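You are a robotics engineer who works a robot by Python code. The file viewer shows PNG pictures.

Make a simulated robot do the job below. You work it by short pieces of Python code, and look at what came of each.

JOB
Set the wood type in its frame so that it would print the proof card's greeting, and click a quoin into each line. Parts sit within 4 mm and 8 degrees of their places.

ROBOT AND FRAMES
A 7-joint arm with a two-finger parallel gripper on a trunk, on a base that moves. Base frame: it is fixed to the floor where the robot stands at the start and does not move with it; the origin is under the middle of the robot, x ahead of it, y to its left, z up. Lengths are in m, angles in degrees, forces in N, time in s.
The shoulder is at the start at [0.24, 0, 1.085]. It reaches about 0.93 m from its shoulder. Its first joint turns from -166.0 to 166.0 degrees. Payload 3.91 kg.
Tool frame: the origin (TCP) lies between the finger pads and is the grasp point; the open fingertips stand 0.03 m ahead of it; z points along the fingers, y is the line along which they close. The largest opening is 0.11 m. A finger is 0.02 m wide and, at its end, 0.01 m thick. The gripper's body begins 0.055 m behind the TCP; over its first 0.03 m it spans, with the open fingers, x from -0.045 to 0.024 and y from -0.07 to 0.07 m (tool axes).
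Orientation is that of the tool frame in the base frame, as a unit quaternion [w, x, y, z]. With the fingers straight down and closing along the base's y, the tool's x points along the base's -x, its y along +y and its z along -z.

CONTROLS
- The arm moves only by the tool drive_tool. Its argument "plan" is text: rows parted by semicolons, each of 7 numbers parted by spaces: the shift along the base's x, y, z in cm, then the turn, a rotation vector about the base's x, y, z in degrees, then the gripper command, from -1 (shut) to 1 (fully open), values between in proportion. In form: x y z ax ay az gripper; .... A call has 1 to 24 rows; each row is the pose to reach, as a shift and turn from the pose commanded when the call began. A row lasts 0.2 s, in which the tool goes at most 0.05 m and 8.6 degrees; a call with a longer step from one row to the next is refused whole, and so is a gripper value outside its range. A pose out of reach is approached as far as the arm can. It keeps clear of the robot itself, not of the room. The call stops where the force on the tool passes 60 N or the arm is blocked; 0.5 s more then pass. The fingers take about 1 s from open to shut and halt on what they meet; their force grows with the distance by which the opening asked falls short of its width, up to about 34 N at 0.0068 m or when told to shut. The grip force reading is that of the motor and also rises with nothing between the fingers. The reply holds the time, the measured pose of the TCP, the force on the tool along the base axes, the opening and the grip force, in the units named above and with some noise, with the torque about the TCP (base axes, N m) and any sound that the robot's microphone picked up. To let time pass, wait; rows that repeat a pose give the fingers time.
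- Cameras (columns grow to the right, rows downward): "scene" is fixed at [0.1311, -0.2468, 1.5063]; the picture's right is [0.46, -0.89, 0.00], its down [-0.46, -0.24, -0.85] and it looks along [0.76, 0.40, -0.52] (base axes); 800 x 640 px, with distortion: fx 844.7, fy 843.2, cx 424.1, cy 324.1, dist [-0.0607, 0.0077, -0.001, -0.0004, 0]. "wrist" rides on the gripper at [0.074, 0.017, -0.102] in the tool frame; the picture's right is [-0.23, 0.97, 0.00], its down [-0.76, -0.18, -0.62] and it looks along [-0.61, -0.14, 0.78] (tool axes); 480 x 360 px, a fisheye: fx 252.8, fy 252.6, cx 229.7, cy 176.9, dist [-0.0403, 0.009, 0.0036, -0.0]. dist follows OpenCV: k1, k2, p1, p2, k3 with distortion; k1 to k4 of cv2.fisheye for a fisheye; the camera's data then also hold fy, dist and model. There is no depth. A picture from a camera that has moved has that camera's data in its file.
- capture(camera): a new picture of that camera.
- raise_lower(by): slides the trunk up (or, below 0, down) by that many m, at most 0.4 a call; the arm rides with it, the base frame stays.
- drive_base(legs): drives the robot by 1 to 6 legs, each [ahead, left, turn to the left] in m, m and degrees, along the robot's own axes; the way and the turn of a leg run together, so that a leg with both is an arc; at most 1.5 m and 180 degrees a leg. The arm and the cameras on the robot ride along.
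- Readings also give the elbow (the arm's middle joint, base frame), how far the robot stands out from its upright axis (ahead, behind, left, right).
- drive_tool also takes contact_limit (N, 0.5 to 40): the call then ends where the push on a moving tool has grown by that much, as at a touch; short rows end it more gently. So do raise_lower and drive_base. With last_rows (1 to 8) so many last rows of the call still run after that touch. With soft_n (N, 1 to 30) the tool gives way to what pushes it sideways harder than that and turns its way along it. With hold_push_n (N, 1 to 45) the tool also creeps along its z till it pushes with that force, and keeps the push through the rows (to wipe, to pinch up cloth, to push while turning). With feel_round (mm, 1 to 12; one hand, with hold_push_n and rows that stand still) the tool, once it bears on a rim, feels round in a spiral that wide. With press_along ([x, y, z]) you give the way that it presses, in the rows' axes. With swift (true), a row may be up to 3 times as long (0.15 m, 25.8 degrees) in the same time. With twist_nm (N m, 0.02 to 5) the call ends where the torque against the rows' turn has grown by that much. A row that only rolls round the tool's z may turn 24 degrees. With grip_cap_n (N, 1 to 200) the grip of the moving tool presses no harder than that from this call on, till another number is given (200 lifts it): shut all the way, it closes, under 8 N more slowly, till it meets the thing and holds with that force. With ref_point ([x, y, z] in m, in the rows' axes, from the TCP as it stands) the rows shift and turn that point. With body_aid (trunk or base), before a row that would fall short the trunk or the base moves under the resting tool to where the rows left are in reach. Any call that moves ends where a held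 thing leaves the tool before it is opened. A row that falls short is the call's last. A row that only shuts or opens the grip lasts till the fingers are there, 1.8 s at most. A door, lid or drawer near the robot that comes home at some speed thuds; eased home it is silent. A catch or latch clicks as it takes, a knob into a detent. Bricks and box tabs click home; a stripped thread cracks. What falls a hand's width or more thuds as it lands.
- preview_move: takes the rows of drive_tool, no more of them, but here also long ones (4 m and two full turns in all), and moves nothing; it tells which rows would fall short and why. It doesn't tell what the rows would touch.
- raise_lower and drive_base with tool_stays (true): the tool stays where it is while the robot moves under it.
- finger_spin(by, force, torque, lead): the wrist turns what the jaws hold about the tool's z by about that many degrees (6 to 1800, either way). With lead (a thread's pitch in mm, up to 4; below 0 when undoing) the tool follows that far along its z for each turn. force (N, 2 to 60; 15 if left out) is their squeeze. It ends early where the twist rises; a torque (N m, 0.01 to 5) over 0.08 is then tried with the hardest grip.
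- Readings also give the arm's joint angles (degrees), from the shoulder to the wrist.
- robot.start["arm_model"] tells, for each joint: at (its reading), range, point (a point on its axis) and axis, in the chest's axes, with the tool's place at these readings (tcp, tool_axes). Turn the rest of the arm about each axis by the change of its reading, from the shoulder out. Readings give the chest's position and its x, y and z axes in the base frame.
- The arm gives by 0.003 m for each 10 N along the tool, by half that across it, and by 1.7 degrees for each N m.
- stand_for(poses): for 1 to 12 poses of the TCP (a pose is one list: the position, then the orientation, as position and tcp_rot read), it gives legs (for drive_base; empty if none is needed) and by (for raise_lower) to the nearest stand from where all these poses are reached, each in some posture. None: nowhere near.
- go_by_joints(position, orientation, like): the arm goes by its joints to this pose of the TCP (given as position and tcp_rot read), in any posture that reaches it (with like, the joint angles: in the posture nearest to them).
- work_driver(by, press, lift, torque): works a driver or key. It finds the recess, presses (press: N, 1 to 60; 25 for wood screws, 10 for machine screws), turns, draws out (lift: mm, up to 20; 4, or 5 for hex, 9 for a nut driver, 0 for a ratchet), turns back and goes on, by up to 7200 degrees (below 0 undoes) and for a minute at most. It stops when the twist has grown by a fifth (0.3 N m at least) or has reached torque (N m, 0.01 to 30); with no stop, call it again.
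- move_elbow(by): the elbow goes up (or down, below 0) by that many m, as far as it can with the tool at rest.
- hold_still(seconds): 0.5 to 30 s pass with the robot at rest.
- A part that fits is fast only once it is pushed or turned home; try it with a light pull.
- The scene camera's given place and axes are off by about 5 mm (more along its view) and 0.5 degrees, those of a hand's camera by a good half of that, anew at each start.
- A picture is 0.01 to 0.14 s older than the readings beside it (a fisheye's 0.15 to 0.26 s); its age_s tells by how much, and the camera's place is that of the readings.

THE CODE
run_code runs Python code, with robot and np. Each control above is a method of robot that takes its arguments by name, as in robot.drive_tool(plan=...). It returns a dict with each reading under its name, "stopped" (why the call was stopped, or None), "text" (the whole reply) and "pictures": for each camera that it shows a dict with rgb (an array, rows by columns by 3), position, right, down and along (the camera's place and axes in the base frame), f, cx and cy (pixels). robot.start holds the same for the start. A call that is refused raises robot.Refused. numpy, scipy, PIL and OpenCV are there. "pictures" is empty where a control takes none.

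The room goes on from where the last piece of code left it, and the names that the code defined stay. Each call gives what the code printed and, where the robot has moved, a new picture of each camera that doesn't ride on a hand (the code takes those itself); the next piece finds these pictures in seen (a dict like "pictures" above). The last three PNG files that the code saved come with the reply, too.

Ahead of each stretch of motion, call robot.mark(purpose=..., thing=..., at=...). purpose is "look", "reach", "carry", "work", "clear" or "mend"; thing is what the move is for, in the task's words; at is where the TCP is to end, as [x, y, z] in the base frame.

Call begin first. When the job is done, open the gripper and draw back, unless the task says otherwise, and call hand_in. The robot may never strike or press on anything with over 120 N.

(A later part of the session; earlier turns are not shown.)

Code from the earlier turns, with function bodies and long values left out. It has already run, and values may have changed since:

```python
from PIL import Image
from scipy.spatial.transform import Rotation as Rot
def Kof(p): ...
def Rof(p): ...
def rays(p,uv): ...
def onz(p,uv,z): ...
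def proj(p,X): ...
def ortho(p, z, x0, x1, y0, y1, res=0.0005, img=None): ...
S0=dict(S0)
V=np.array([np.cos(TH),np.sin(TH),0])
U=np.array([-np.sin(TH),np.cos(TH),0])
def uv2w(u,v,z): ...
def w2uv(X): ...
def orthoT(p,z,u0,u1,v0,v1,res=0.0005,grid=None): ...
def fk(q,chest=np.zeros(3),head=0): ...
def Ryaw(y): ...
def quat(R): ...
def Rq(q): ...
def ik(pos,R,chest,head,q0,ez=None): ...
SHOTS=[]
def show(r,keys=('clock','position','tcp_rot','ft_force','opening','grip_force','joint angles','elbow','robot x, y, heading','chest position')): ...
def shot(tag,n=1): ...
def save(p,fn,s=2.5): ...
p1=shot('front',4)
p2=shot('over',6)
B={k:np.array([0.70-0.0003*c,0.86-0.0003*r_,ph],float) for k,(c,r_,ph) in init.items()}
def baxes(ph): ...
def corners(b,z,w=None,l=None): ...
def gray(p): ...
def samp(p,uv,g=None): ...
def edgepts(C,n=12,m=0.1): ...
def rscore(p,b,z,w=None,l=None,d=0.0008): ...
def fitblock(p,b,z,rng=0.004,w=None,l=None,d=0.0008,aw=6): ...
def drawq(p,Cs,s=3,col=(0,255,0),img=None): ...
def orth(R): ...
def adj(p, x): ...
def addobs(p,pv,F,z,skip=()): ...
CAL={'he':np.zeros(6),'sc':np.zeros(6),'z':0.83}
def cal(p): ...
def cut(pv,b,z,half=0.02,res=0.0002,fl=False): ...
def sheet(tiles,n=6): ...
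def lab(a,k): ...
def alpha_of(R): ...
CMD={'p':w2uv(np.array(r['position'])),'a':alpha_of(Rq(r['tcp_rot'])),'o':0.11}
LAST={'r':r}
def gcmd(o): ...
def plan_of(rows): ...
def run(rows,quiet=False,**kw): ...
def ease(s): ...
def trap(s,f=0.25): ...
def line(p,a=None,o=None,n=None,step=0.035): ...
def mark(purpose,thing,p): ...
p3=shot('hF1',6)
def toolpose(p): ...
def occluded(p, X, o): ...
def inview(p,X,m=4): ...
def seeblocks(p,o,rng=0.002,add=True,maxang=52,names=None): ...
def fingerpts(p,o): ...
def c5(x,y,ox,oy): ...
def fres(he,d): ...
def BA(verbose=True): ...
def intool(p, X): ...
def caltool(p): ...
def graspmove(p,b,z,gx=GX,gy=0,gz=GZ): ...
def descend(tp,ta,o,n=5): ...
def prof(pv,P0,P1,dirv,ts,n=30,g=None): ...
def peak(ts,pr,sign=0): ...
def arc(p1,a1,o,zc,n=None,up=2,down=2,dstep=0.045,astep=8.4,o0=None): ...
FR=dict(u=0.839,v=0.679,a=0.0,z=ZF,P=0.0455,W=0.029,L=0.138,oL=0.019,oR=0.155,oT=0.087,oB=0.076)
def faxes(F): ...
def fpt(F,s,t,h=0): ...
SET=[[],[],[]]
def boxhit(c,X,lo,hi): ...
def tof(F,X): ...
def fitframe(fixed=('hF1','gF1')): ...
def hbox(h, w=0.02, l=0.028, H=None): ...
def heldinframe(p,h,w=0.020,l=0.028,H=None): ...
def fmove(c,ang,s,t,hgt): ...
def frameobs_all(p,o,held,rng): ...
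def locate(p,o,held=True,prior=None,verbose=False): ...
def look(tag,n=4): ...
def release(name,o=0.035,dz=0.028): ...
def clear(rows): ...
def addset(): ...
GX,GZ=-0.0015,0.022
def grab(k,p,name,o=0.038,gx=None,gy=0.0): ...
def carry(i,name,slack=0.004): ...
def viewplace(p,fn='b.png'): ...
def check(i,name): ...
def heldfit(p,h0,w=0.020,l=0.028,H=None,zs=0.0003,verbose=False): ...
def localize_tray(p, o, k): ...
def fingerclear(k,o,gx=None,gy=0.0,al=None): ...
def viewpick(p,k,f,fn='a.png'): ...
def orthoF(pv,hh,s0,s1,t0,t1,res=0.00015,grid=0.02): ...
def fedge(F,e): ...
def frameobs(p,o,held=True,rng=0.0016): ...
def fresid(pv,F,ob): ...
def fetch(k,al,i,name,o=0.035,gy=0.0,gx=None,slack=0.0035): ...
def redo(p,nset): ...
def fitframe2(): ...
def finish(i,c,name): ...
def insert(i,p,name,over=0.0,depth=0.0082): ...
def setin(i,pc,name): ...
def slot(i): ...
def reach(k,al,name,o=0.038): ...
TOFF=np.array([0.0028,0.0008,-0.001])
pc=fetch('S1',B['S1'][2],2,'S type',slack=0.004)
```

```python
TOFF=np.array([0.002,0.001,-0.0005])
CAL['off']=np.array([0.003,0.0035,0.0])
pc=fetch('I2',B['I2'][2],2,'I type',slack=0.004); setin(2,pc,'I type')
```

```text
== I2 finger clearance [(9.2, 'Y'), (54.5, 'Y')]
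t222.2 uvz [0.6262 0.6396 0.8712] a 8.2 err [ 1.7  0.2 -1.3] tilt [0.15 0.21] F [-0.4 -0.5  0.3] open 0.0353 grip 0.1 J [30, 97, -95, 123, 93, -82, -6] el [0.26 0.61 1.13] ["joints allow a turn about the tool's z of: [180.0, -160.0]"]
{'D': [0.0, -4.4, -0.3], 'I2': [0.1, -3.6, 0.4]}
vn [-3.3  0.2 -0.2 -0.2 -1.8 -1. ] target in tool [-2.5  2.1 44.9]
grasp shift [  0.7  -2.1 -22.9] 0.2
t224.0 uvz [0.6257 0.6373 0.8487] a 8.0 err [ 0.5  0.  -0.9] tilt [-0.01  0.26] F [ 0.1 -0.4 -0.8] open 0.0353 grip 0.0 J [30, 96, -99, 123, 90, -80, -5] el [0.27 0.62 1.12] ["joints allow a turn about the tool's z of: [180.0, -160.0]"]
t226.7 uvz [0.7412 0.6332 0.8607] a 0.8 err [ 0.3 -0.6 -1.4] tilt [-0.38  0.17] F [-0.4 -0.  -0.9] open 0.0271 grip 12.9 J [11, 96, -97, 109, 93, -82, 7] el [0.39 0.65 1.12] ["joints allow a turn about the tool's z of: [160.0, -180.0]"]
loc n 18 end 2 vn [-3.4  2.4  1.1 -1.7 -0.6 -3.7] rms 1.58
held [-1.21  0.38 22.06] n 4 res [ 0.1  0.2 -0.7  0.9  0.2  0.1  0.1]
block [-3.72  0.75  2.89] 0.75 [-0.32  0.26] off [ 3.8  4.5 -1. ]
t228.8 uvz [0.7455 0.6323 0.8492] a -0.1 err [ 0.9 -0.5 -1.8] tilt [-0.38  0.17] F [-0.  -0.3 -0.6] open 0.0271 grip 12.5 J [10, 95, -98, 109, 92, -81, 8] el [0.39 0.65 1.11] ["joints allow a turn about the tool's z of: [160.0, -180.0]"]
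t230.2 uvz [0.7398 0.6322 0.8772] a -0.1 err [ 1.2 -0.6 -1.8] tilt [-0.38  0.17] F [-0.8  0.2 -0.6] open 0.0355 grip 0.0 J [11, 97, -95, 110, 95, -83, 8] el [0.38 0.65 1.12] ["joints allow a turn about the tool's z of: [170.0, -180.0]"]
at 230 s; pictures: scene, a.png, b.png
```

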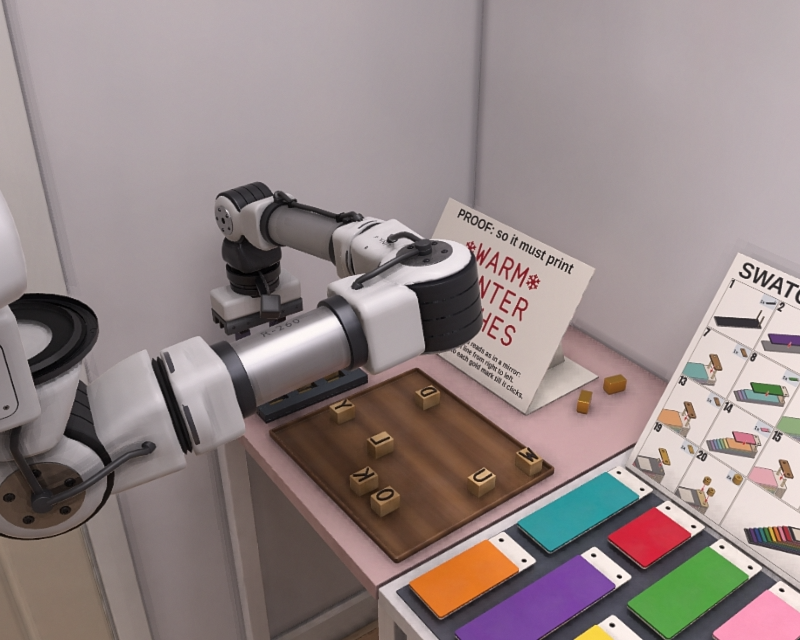

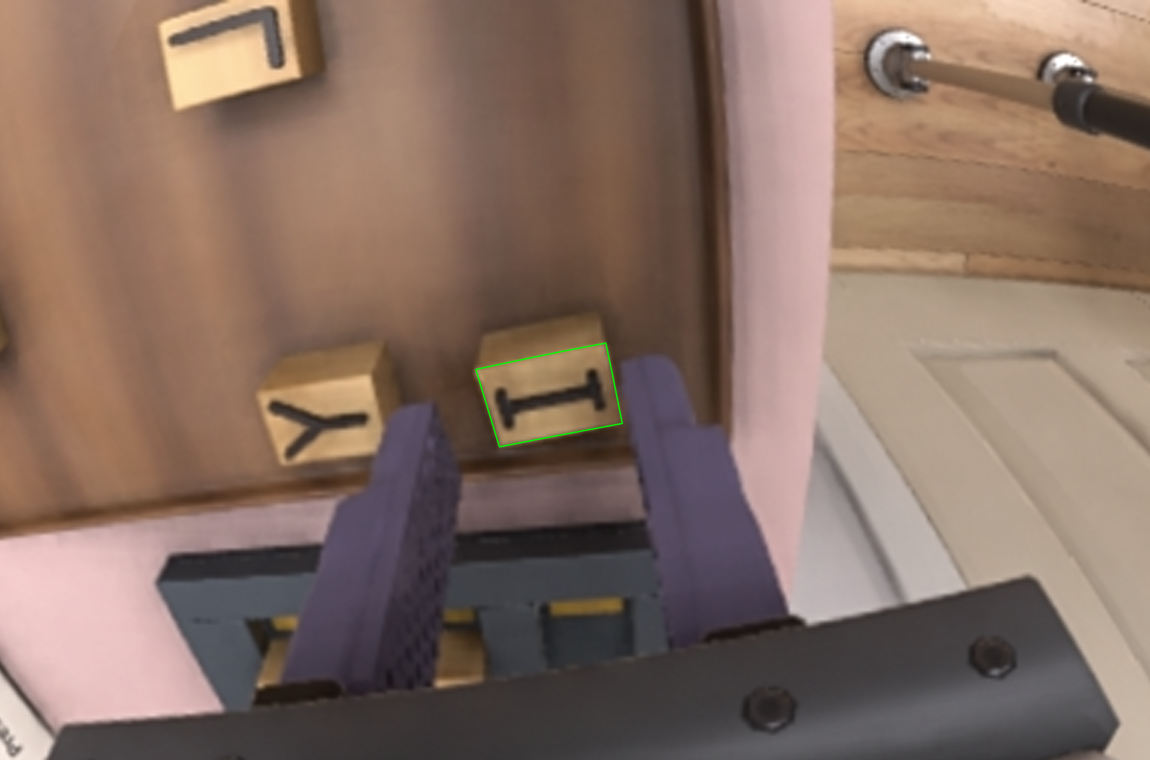

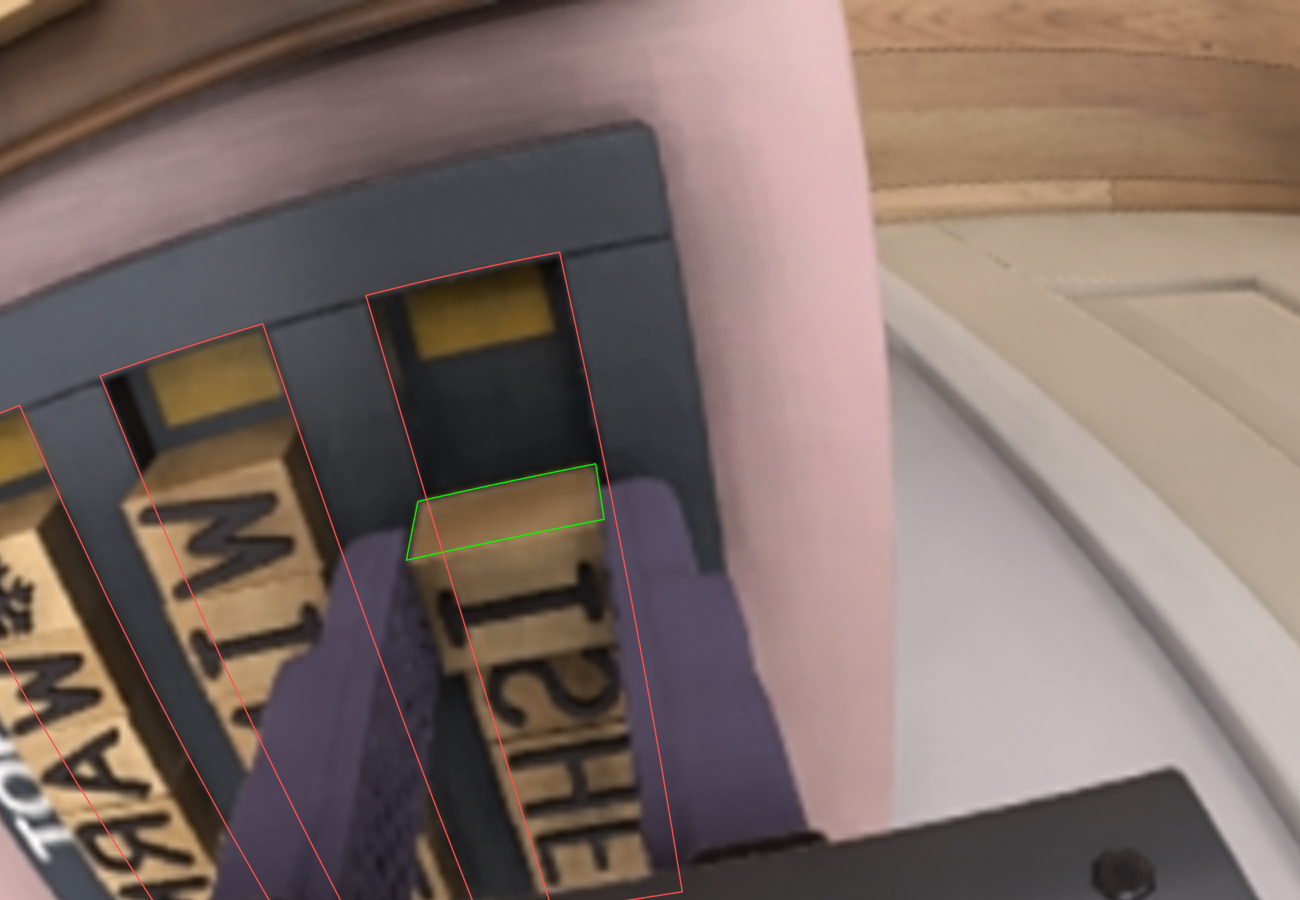

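```python
CAL['off']=np.array([0.003,0.004,-0.0005])
pc=fetch('W1',B['W1'][2],2,'W type',slack=0.004)
```

```text
== W1 finger clearance [(50.8, 'U'), (50.4, 'U')]
t232.9 uvz [0.4071 0.8255 0.8708] a 89.4 err [ 0.7 -0.5 -1.7] tilt [0.19 0.31] F [0.8 0.7 0.2] open 0.0355 grip 0.0 J [49, 93, -94, 96, 92, -85, -133] el [0.17 0.55 1.1 ] ["joints allow a turn about the tool's z of: [310.0, -30.0]"]
{'W1': [-3.1, 1.8, 0.4]}
vn [-2.3  1.9  0.4 -1.4 -1.5  0. ] target in tool [ 0.7  0.9 44.3]
grasp shift [ -1.    2.4 -22.3] 0.1
t234.8 uvz [0.4052 0.8275 0.8485] a 89.3 err [-0.2 -0.8 -1.7] tilt [0.21 0.42] F [-0.   0.4  0.3] open 0.0355 grip 0.1 J [49, 92, -96, 95, 92, -83, -133] el [0.17 0.55 1.09] ["joints allow a turn about the tool's z of: [300.0, -30.0]"]
t239.0 uvz [0.7216 0.6335 0.8631] a 0.9 err [0.4 0.1 0.5] tilt [ 0.06 -0.1 ] F [-0.9  0.4  0.1] open 0.0272 grip 12.3 J [14, 96, -97, 112, 93, -82, 6] el [0.36 0.65 1.12] ["joints allow a turn about the tool's z of: [170.0, -170.0]"]
loc n 23 end 13 vn [-5.   2.   1.7  1.   0.1  2.1] rms 1.01
held [-1.17  0.14 22.07] n 4 res [ 0.1  0.3 -0.9  1.1  0.2  0.1  0. ]
block [-4.77  1.19  4.75] 0.54 [-0.02 -0.34] off [2.6 5.6 0.3]
at 240 s; pictures: scene, a.png, b.png
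```

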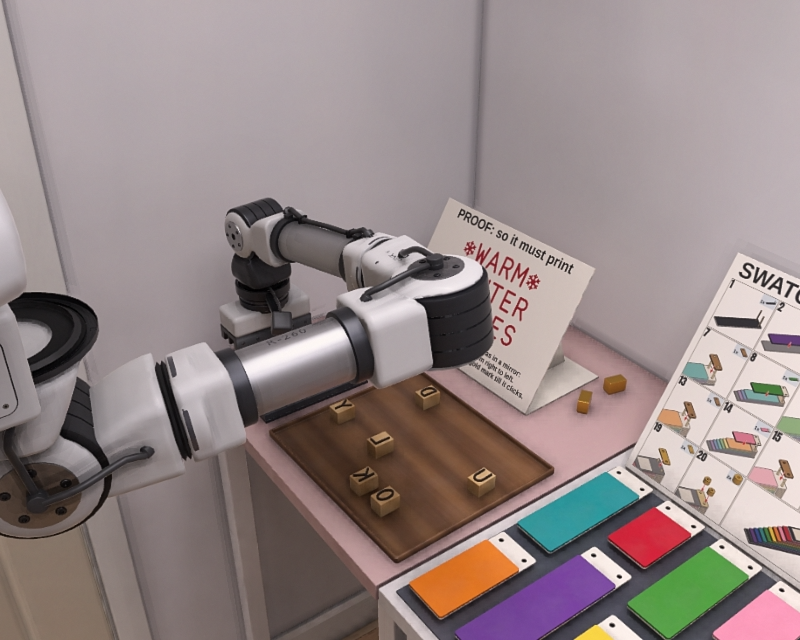

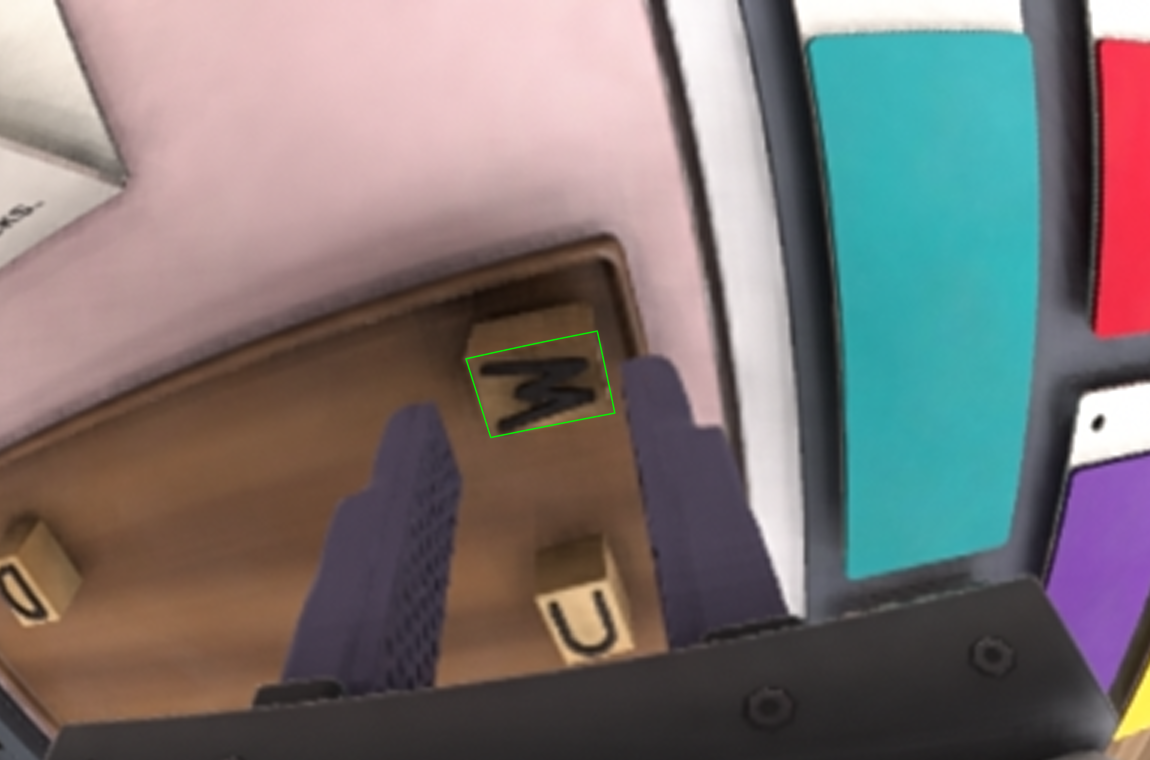

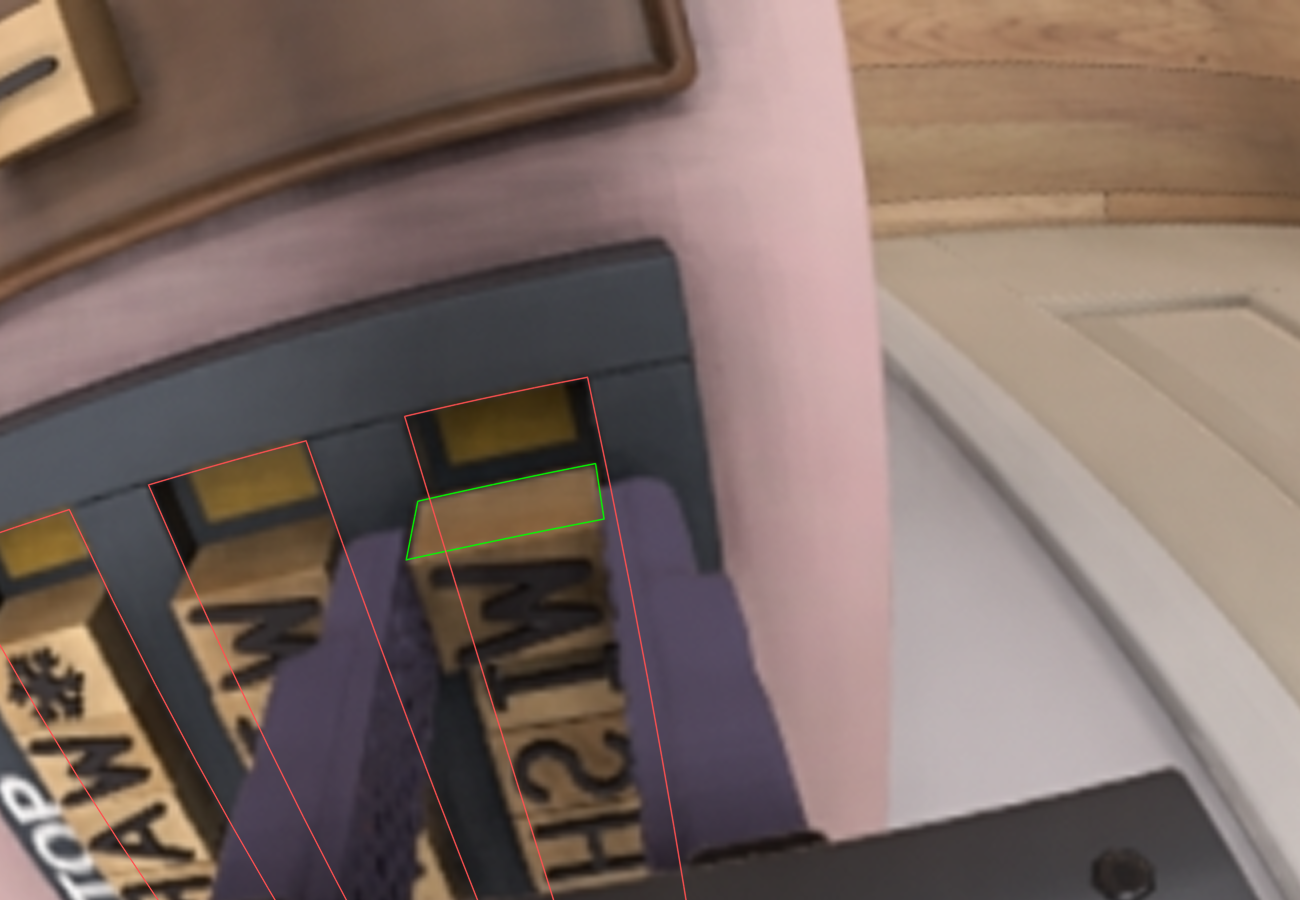

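```python
r,rows=insert(2,pc,'W type',over=0.0005)
if r['stopped']:
    ps,c=check(2,'W type'); viewplace(ps); raise RuntimeError('stopped')
SET[2].append(slot(2)); release('W type')
def tri(obs):
    A_=np.zeros((3,3)); b_=np.zeros(3)
    for pv,q in obs:
        d=rays(pv,q)[0]; M_=np.eye(3)-np.outer(d,d); A_+=M_; b_+=M_@pv['position']
    return w2uv(np.linalg.solve(A_,b_))
Sc=cal(S0)
ZT=0.803
for nm,q in [('card BL',(394,324)),('card BR',(526,414)),('foot back',(598.5,377)),('strut foot',(564,360.5)),('swatch BL',(628,466)),('table back',(660,378)),('corner',(474,262))]:
    print(nm,w2uv(onz(Sc,q,ZT+0.001)[0]).round(3))
print('BR tri',tri([(Sc,(526,414)),(cal(p2),(104,141)),(cal(p3),(59.5,63))]).round(3))
o_=w2uv(Sc['position'])
for nm,q,u_ in [('TR',(595,268),0.497),('TL',(450,198),0.797),('sw top',(739,253),0.34)]:
    d=w2uv(rays(Sc,q)[0]); print(nm,(o_+d*(u_-o_[0])/d[0]).round(3))
print('TR tri',tri([(Sc,(595,268)),(cal(p1),(8,308))]).round(3))
save(S0['rgb'][230:480,500:800],'a.png',4)
```

```text
t241.1 uvz [0.7263 0.6328 0.8498] a 0.3 err [-0.1  0.6  0.1] tilt [-0.22  0.13] F [ 0.5 -0.4  0.6] open 0.0272 grip 13.4 J [13, 95, -98, 111, 91, -81, 8] el [0.37 0.65 1.11] ["joints allow a turn about the tool's z of: [160.0, -180.0]"]
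t243.0 uvz [0.7207 0.6322 0.8767] a 0.3 err [ 0.2 -0.  -1. ] tilt [-0.22  0.13] F [ 0.9 -0.2 -0.6] open 0.0404 grip 0.0 J [15, 97, -95, 112, 95, -83, 7] el [0.36 0.64 1.13] ["joints allow a turn about the tool's z of: [170.0, -180.0]"]
card BL [0.791 0.889 0.804]
card BR [0.494 0.901 0.804]
foot back [0.497 1.047 0.804]
strut foot [0.558 1.036 0.804]
swatch BL [0.338 0.933 0.804]
table back [0.443 1.119 0.804]
corner [0.886 1.131 0.804]
BR tri [0.494 0.899 0.805]
TR [0.497 1.007 0.995]
TL [0.797 1.    0.991]
sw top [0.34  1.079 1.061]
TR tri [0.364 0.757 1.087]
at 243 s; pictures: scene, a.png
```

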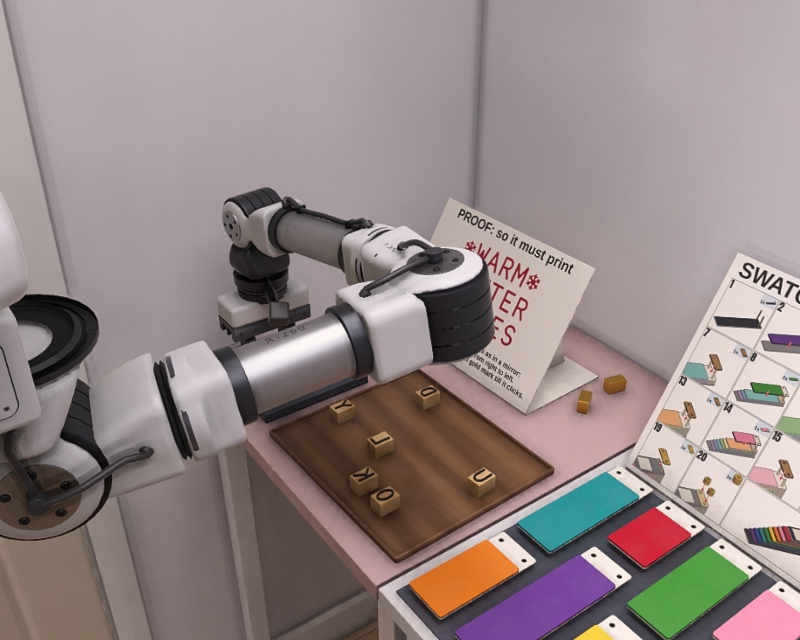

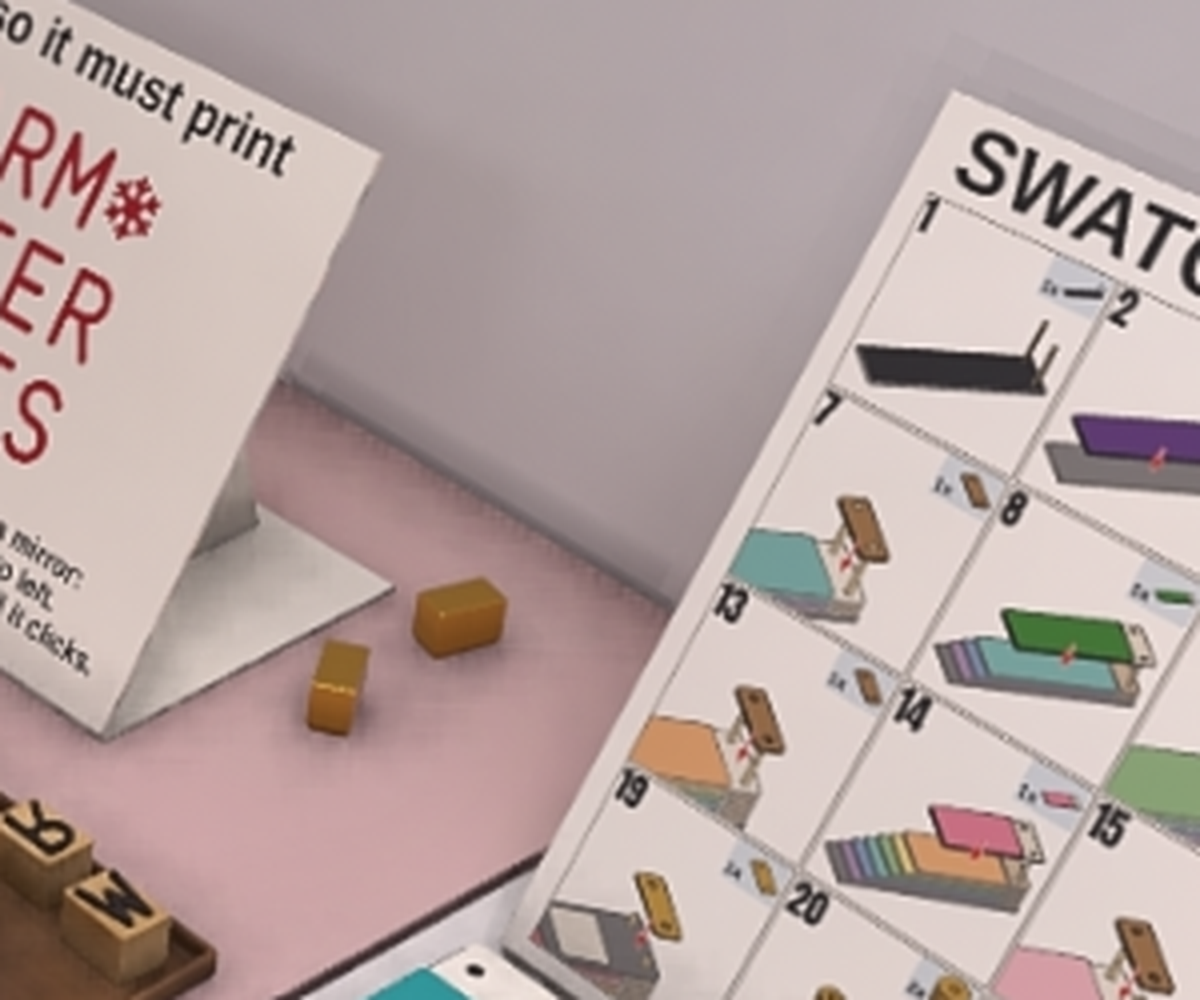

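```python
print([p['tag'] for p in SHOTS])
def bytag(t): return [p for p in SHOTS if p['tag']==t][-1]
tiles=[lab(orthoT(cal(bytag(t)),0.815,0.60,0.92,0.80,1.16,0.001,0.05),t) for t in ('dF1','sF1','cF1','cR1','cS2','cM','cE1','cE2')]
Image.fromarray(sheet(tiles,4)).save('a.png')
save(bytag('sF1')['rgb'][100:300,0:160],'b.png',5)
pz=look('afterW1'); save(pz['rgb'][:260,60:400],'c.png',4); print(LAST['r']['opening'])
```

```text
['front', 'over', 'hF1', 'gF1', 'cF1', 'iF1', 'iF1b', 'iF1c', 'iF1d', 'dF1', 'sF1', 'hM', 'cM', 'sM', 'hR2', 'cR2', 'sR2', 'hA', 'cA', 'sA', 'hW2', 'cW2', 'hF2', 'cF2', 'sF2', 'hR1', 'h2R1', 'cR1', 'hE1', 'cE1', 'hT', 'cT', 'sT', 'hN', 'cN', 'hI1', 'cI1', 'hW3', 'cW3', 'hS2', 'cS2', 'hE2', 'cE2', 'hH', 'cH', 'hS1', 'cS1', 'hI2', 'cI2', 'hW1', 'cW1']
0.036
at 244 s; pictures: scene, a.png, b.png, c.png
```

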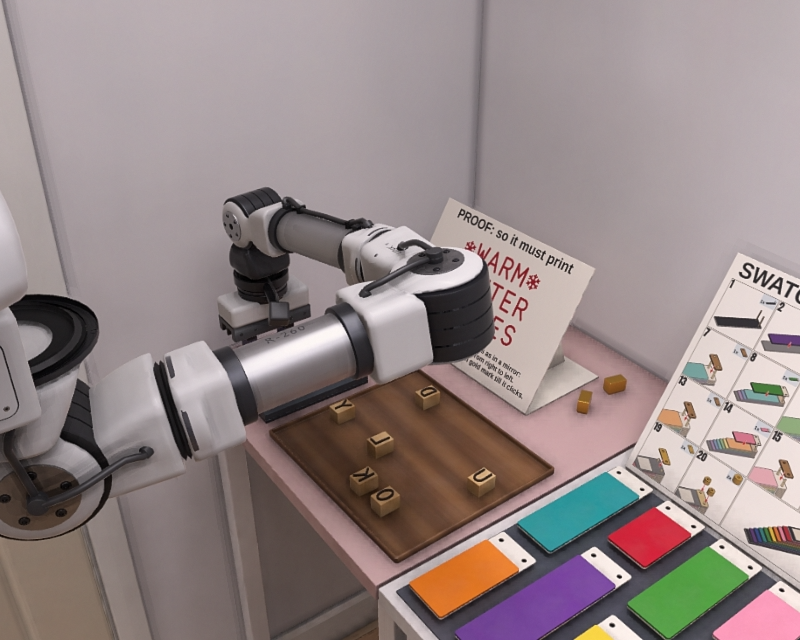

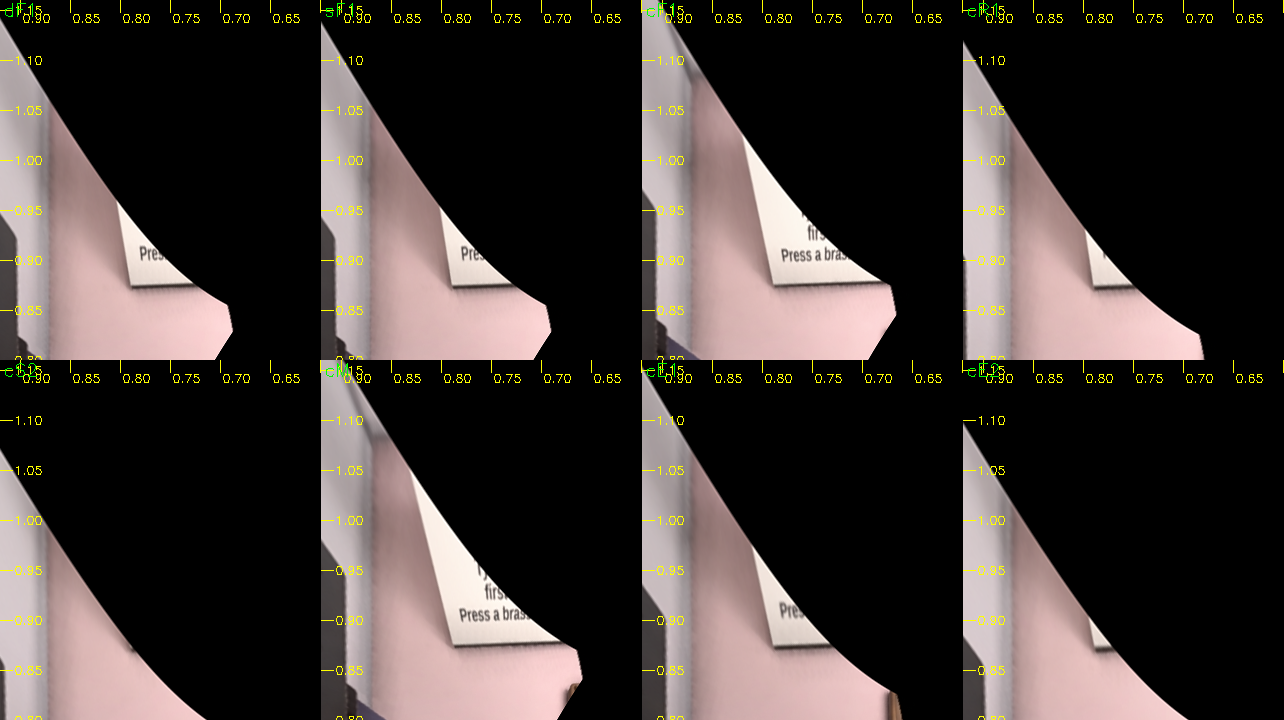

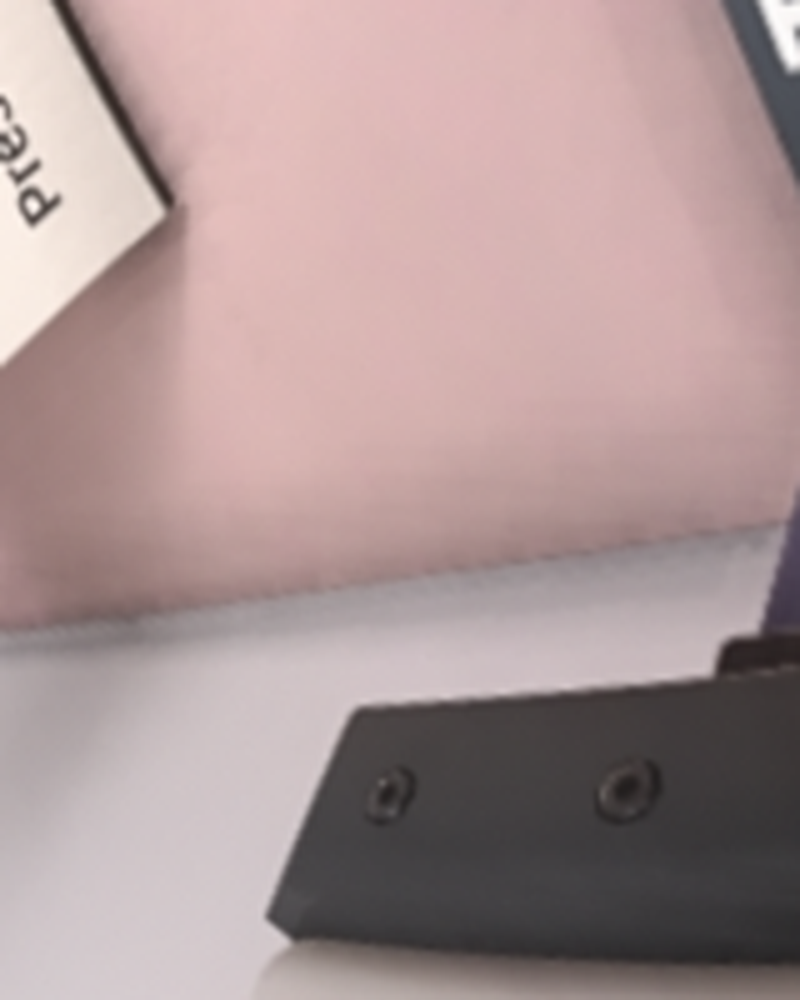

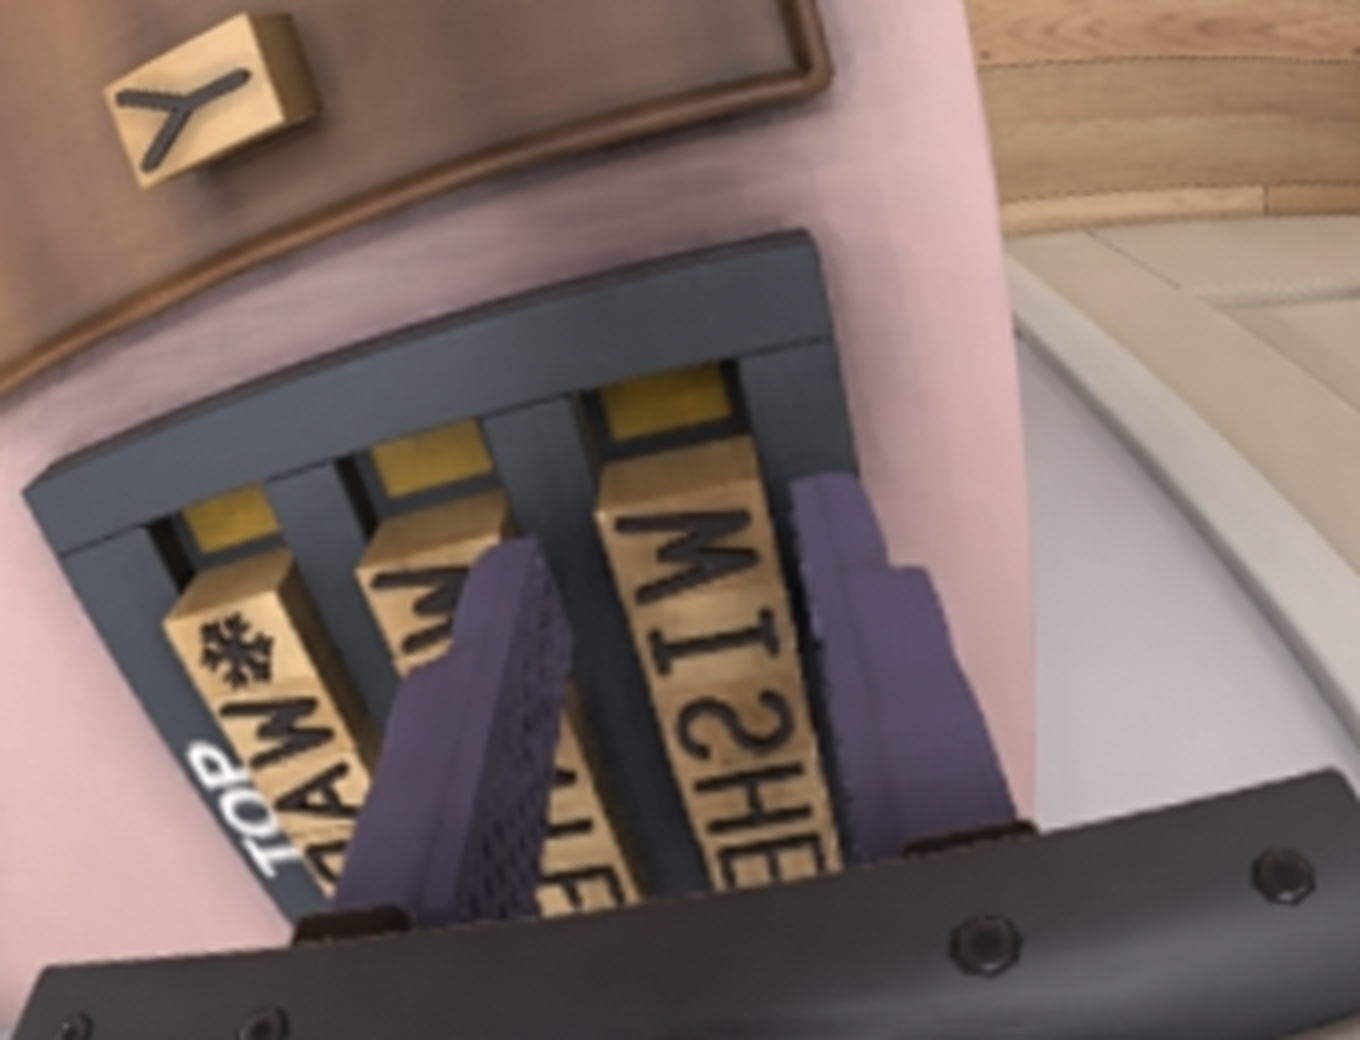

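```python
sc=robot.capture(camera='scene')['pictures']['scene']; ims=[robot.capture(camera='scene')['pictures']['scene']['rgb'].astype(float) for i in range(5)]
Sn=dict(Sc,rgb=np.mean(ims,0).astype(np.uint8)); Sn.pop('g',None)
locate(pz,0.036,False,np.array([-4,2,1,0,0,0])*1e-3,True)
t,R=caltool(pz); print(w2uv(t))
def boxloops(lo,hi,t,R):
    c=np.array([[x,y,z] for z in (lo[2],hi[2]) for x,y in [(lo[0],lo[1]),(hi[0],lo[1]),(hi[0],hi[1]),(lo[0],hi[1])]])@R.T+t
    return [c[:4],c[4:],c[[0,1,5,4]],c[[2,3,7,6]]]
a=drawq(Sn,boxloops((-0.045,-0.07,-0.085),(0.024,0.07,-0.055),t,R),8)
a=drawq(Sn,boxloops((0.06,0.0,-0.125),(0.095,0.034,-0.09),t,R),8,(255,255,0),a)
a=drawq(Sn,[np.array([t+R@np.array([0.04*np.cos(x),0.04*np.sin(x),z]) for x in np.linspace(0,2*np.pi,16,endpoint=False)]) for z in (-0.12,-0.16)],8,(255,0,0),a)
Image.fromarray(a[180*8:350*8,200*8:350*8]).save('a.png')
save(Sn['rgb'][180:350,200:350],'b.png',8)
```

```text
loc n 27 end 13 vn [-4.9  1.8  2.5  0.7 -2.5  1.5] rms 0.98
[0.72240156 0.63780219 0.87732154]
at 244 s; pictures: a.png, b.png
```

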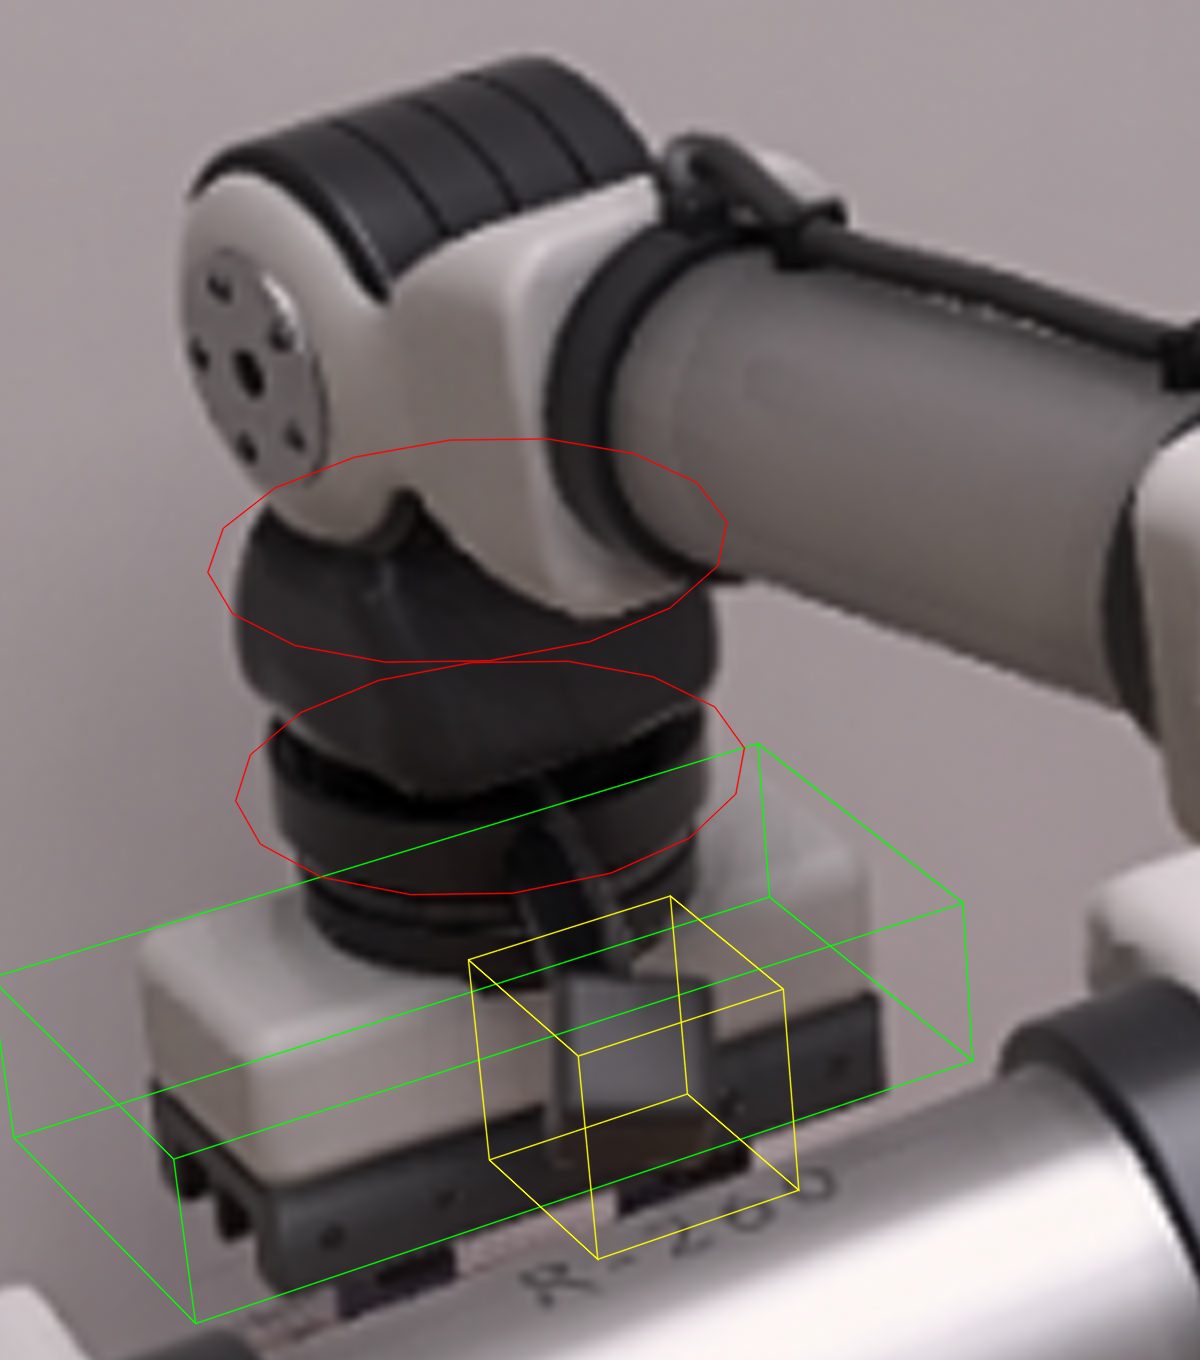

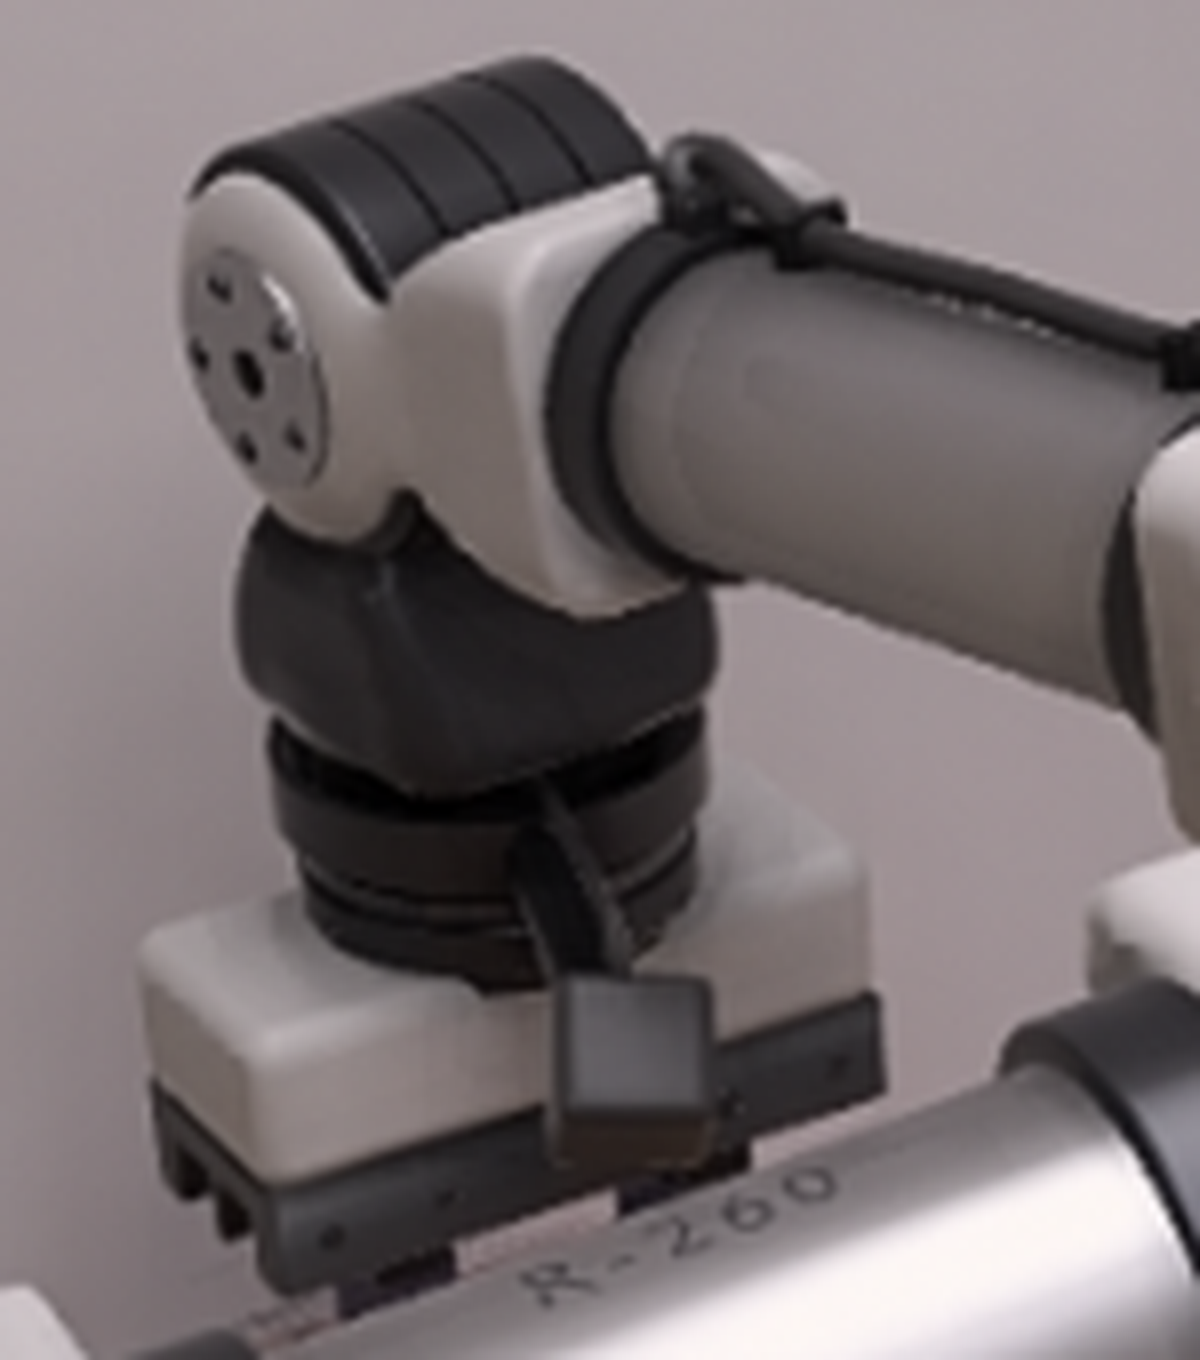

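```python
def Rab(a,b): return Ryaw(64+a)@Rot.from_euler('y',b,degrees=True).as_matrix()
def ab_of(R):
    y=R[:,1]; a=np.degrees(np.arctan2(-(y@U),-(y@V))); x=Ryaw(64+a)[:,0]
    return a,np.degrees(np.arctan2(R[:,2]@x,-R[2,2]))
CMD['b']=0.0
def plan2(rows):
    out=[]; Rc=Rab(CMD['a'],CMD['b'])
    for u,v,z,a,b,o in rows:
        d=(uv2w(u,v,z)-uv2w(*CMD['p']))*100; w_=Rot.from_matrix(Rab(a,b)@Rc.T).as_rotvec(degrees=True)
        out.append('%.4f %.4f %.4f %.3f %.3f %.3f %.4f'%(*d,*w_,gcmd(o)))
    return '; '.join(out)
def report(r,goal=None):
    m=w2uv(np.array(r['position'])); a,b=ab_of(Rq(r['tcp_rot']))
    extra=[l for l in r['text'].split('\n') if l.split(':')[0] not in ('clock','position','tcp_rot','ft_force','moment','opening','grip_force','joint angles','elbow','trunk travel left (down, up)','robot x, y, heading','stands out','chest position','chest axes') and not l.startswith('joints allow')]
    print('t%.1f uvz %s a %.1f b %.1f err %s F %s open %.4f grip %.1f J %s el %s %s'%(r['clock'],m.round(4),a,b,((m-goal)*1e3).round(1) if goal is not None else '',w2uv(np.array(r['ft_force'])).round(1),r['opening'],r['grip_force'],np.round(r['joint angles']).astype(int).tolist(),w2uv(np.array(r['elbow'])).round(2),extra))
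    return m,a,b
def run2(rows,**kw):
    r=robot.drive_tool(plan=plan2(rows),**kw); LAST['r']=r; u,v,z,a,b,o=rows[-1]
    m,am,bm=report(r,np.array([u,v,z]))
    if r['stopped']: CMD.update(p=m,a=a+(am-a+180)%360-180,b=bm,o=o)
    else: CMD.update(p=np.array([u,v,z]),a=a,b=b,o=o)
    return r
def surf(lo,hi,d=0.006):
    g=[np.linspace(lo[i],hi[i],max(2,int((hi[i]-lo[i])/d)+1)) for i in range(3)]; P=np.stack(np.meshgrid(*g,indexing='ij'),-1).reshape(-1,3)
    return P[((P<=np.array(lo)+1e-9)|(P>=np.array(hi)-1e-9)).any(1)]
def cyl(rad,z0,z1): return np.array([(rad*np.cos(x),rad*np.sin(x),z) for x in np.linspace(0,2*np.pi,32,endpoint=False) for z in np.arange(z0,z1,0.006)])
sph=np.random.RandomState(0).randn(300,3); sph/=np.linalg.norm(sph,axis=1)[:,None]
PARTS={'body':np.vstack([surf((-0.045,-0.06,-0.085),(0.024,0.06,-0.055)),surf((-0.026,-0.06,-0.10),(0.026,0.06,-0.085))]),'mount':cyl(0.04,-0.17,-0.10),'wrist':sph*0.055+[0,0,-0.205],
       'cam':np.vstack([sph*0.022+[0.082,0.019,-0.112],surf((0.03,0.0,-0.14),(0.075,0.025,-0.115))]),'fing':surf((-0.01,-0.035,-0.055),(0.01,0.035,0.012))}
def rectdist(X,o,e1,e2):
    l1,l2=np.linalg.norm(e1),np.linalg.norm(e2); a=e1/l1; b=e2/l2; d=X-o
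    return np.linalg.norm(d-np.outer(np.clip(d@a,0,l1),a)-np.outer(np.clip(d@b,0,l2),b),axis=1)
OBST={'card':(np.array([0.494,0.900,0.804]),np.array([0.298,-0.011,0]),np.array([0.004,0.108,0.190])),
      'swatch':(np.array([0.340,0.933,0.806]),np.array([-0.4,0,0]),np.array([0,0.147,0.256])),
      'strut':(np.array([0.558,1.036,0.804]),np.array([0.18,-0.007,0]),np.array([0,-0.05,0.15])),
      'back':(np.array([0.0,1.120,0.7]),np.array([1,0,0]),np.array([0,0,1.])),'left':(np.array([0.884,0.3,0.7]),np.array([0,1,0]),np.array([0,0,1.]))}
def clear2(rows,full=False):
    best={}
    for u,v,z,a,b,o in rows:
        R=Rab(a,b)
        for pn,P in PARTS.items():
            X=w2uv(P@R.T)+[u,v,z]
            for on,O in OBST.items():
                d=rectdist(X,*O).min()
                if d<best.get(on,(9,))[0]: best[on]=(round(float(d),3),pn)
    return best if full else min((v_[0],k,v_[1]) for k,v_ in best.items())
def through(pts,n,o):
    # smooth path through waypoints (u,v,z,a,b), eased at both ends
    from scipy.interpolate import PchipInterpolator
    P=np.vstack([[*CMD['p'],CMD['a'],CMD['b']],pts]); d=np.diff(P,axis=0)
    L=np.r_[0,np.cumsum(np.maximum(np.linalg.norm(d[:,:3],axis=1)/0.045,np.hypot(d[:,3],d[:,4])/12))]
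    f=PchipInterpolator(L/L[-1],P); return [(*f(float(trap(s,0.2))),o) for s in np.arange(1,n+1)/n]
mark('reach','brass quoin',CMD['p']+[0,0.14,0])
r=robot.drive_base(legs=[[0.14,0,0]]); m,a,b=report(r); print(w2uv(r['robot x, y, heading'][:2]+[0]),r['robot x, y, heading'])
CMD.update(p=m,a=0.3,b=0.0)
rows=through([(0.58,0.80,0.95,5,0),(0.46,0.90,1.015,12,0),(0.43,0.985,1.02,15,0)],12,0.035)
print(clear2(rows,True),robot.preview_move(plan=plan2(rows))['text'])
```

```text
t245.2 uvz [0.719  0.7709 0.8756] a -0.1 b 0.1 err  F [-0.8  0.3 -0.4] open 0.0355 grip 0.1 J [15, 97, -95, 112, 94, -83, 8] el [0.36 0.78 1.12] []
[0.41865079 0.18655617 0.        ] [0.3512, 0.2945, -25.9]
{'card': (0.049, 'fing'), 'swatch': (0.089, 'body'), 'strut': (0.109, 'fing'), 'back': (0.07, 'body'), 'left': (0.119, 'wrist')} every row is in reach
at 245 s; pictures: scene
```

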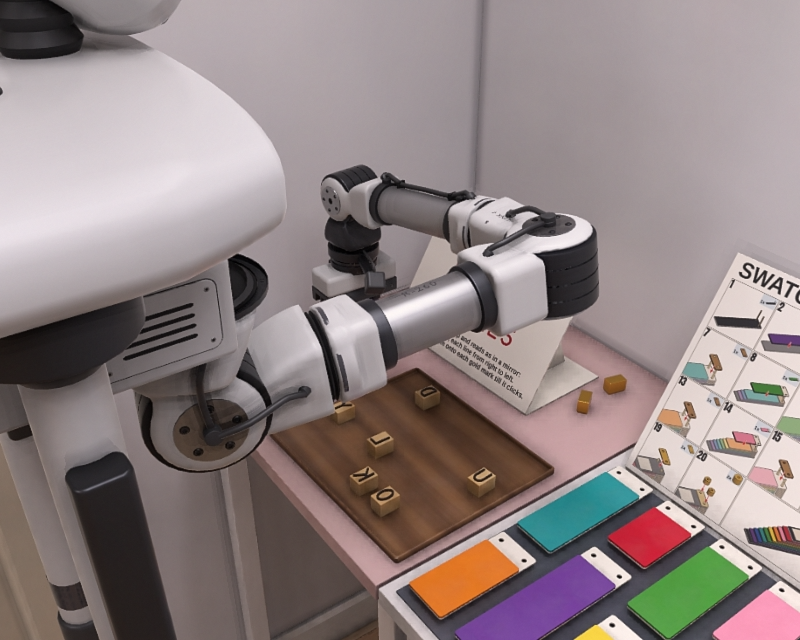

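```python
mark('reach','brass quoin',rows[-1][:3])
r=run2(rows)
pq=look('overQ',6); save(pq,'a.png',3)
Image.fromarray(orthoT(cal(pq),0.823,0.33,0.90,0.88,1.16,0.0004,0.05)).save('b.png')
```

```text
t248.0 uvz [0.4304 0.9863 1.0197] a 14.4 b 0.2 err [ 0.4  1.3 -0.3] F [ 0.2 -0.2 -0.4] open 0.0355 grip 0.2 J [43, 101, -82, 86, 101, -99, -59] el [0.2  0.71 1.16] []
at 248 s; pictures: scene, a.png, b.png
```

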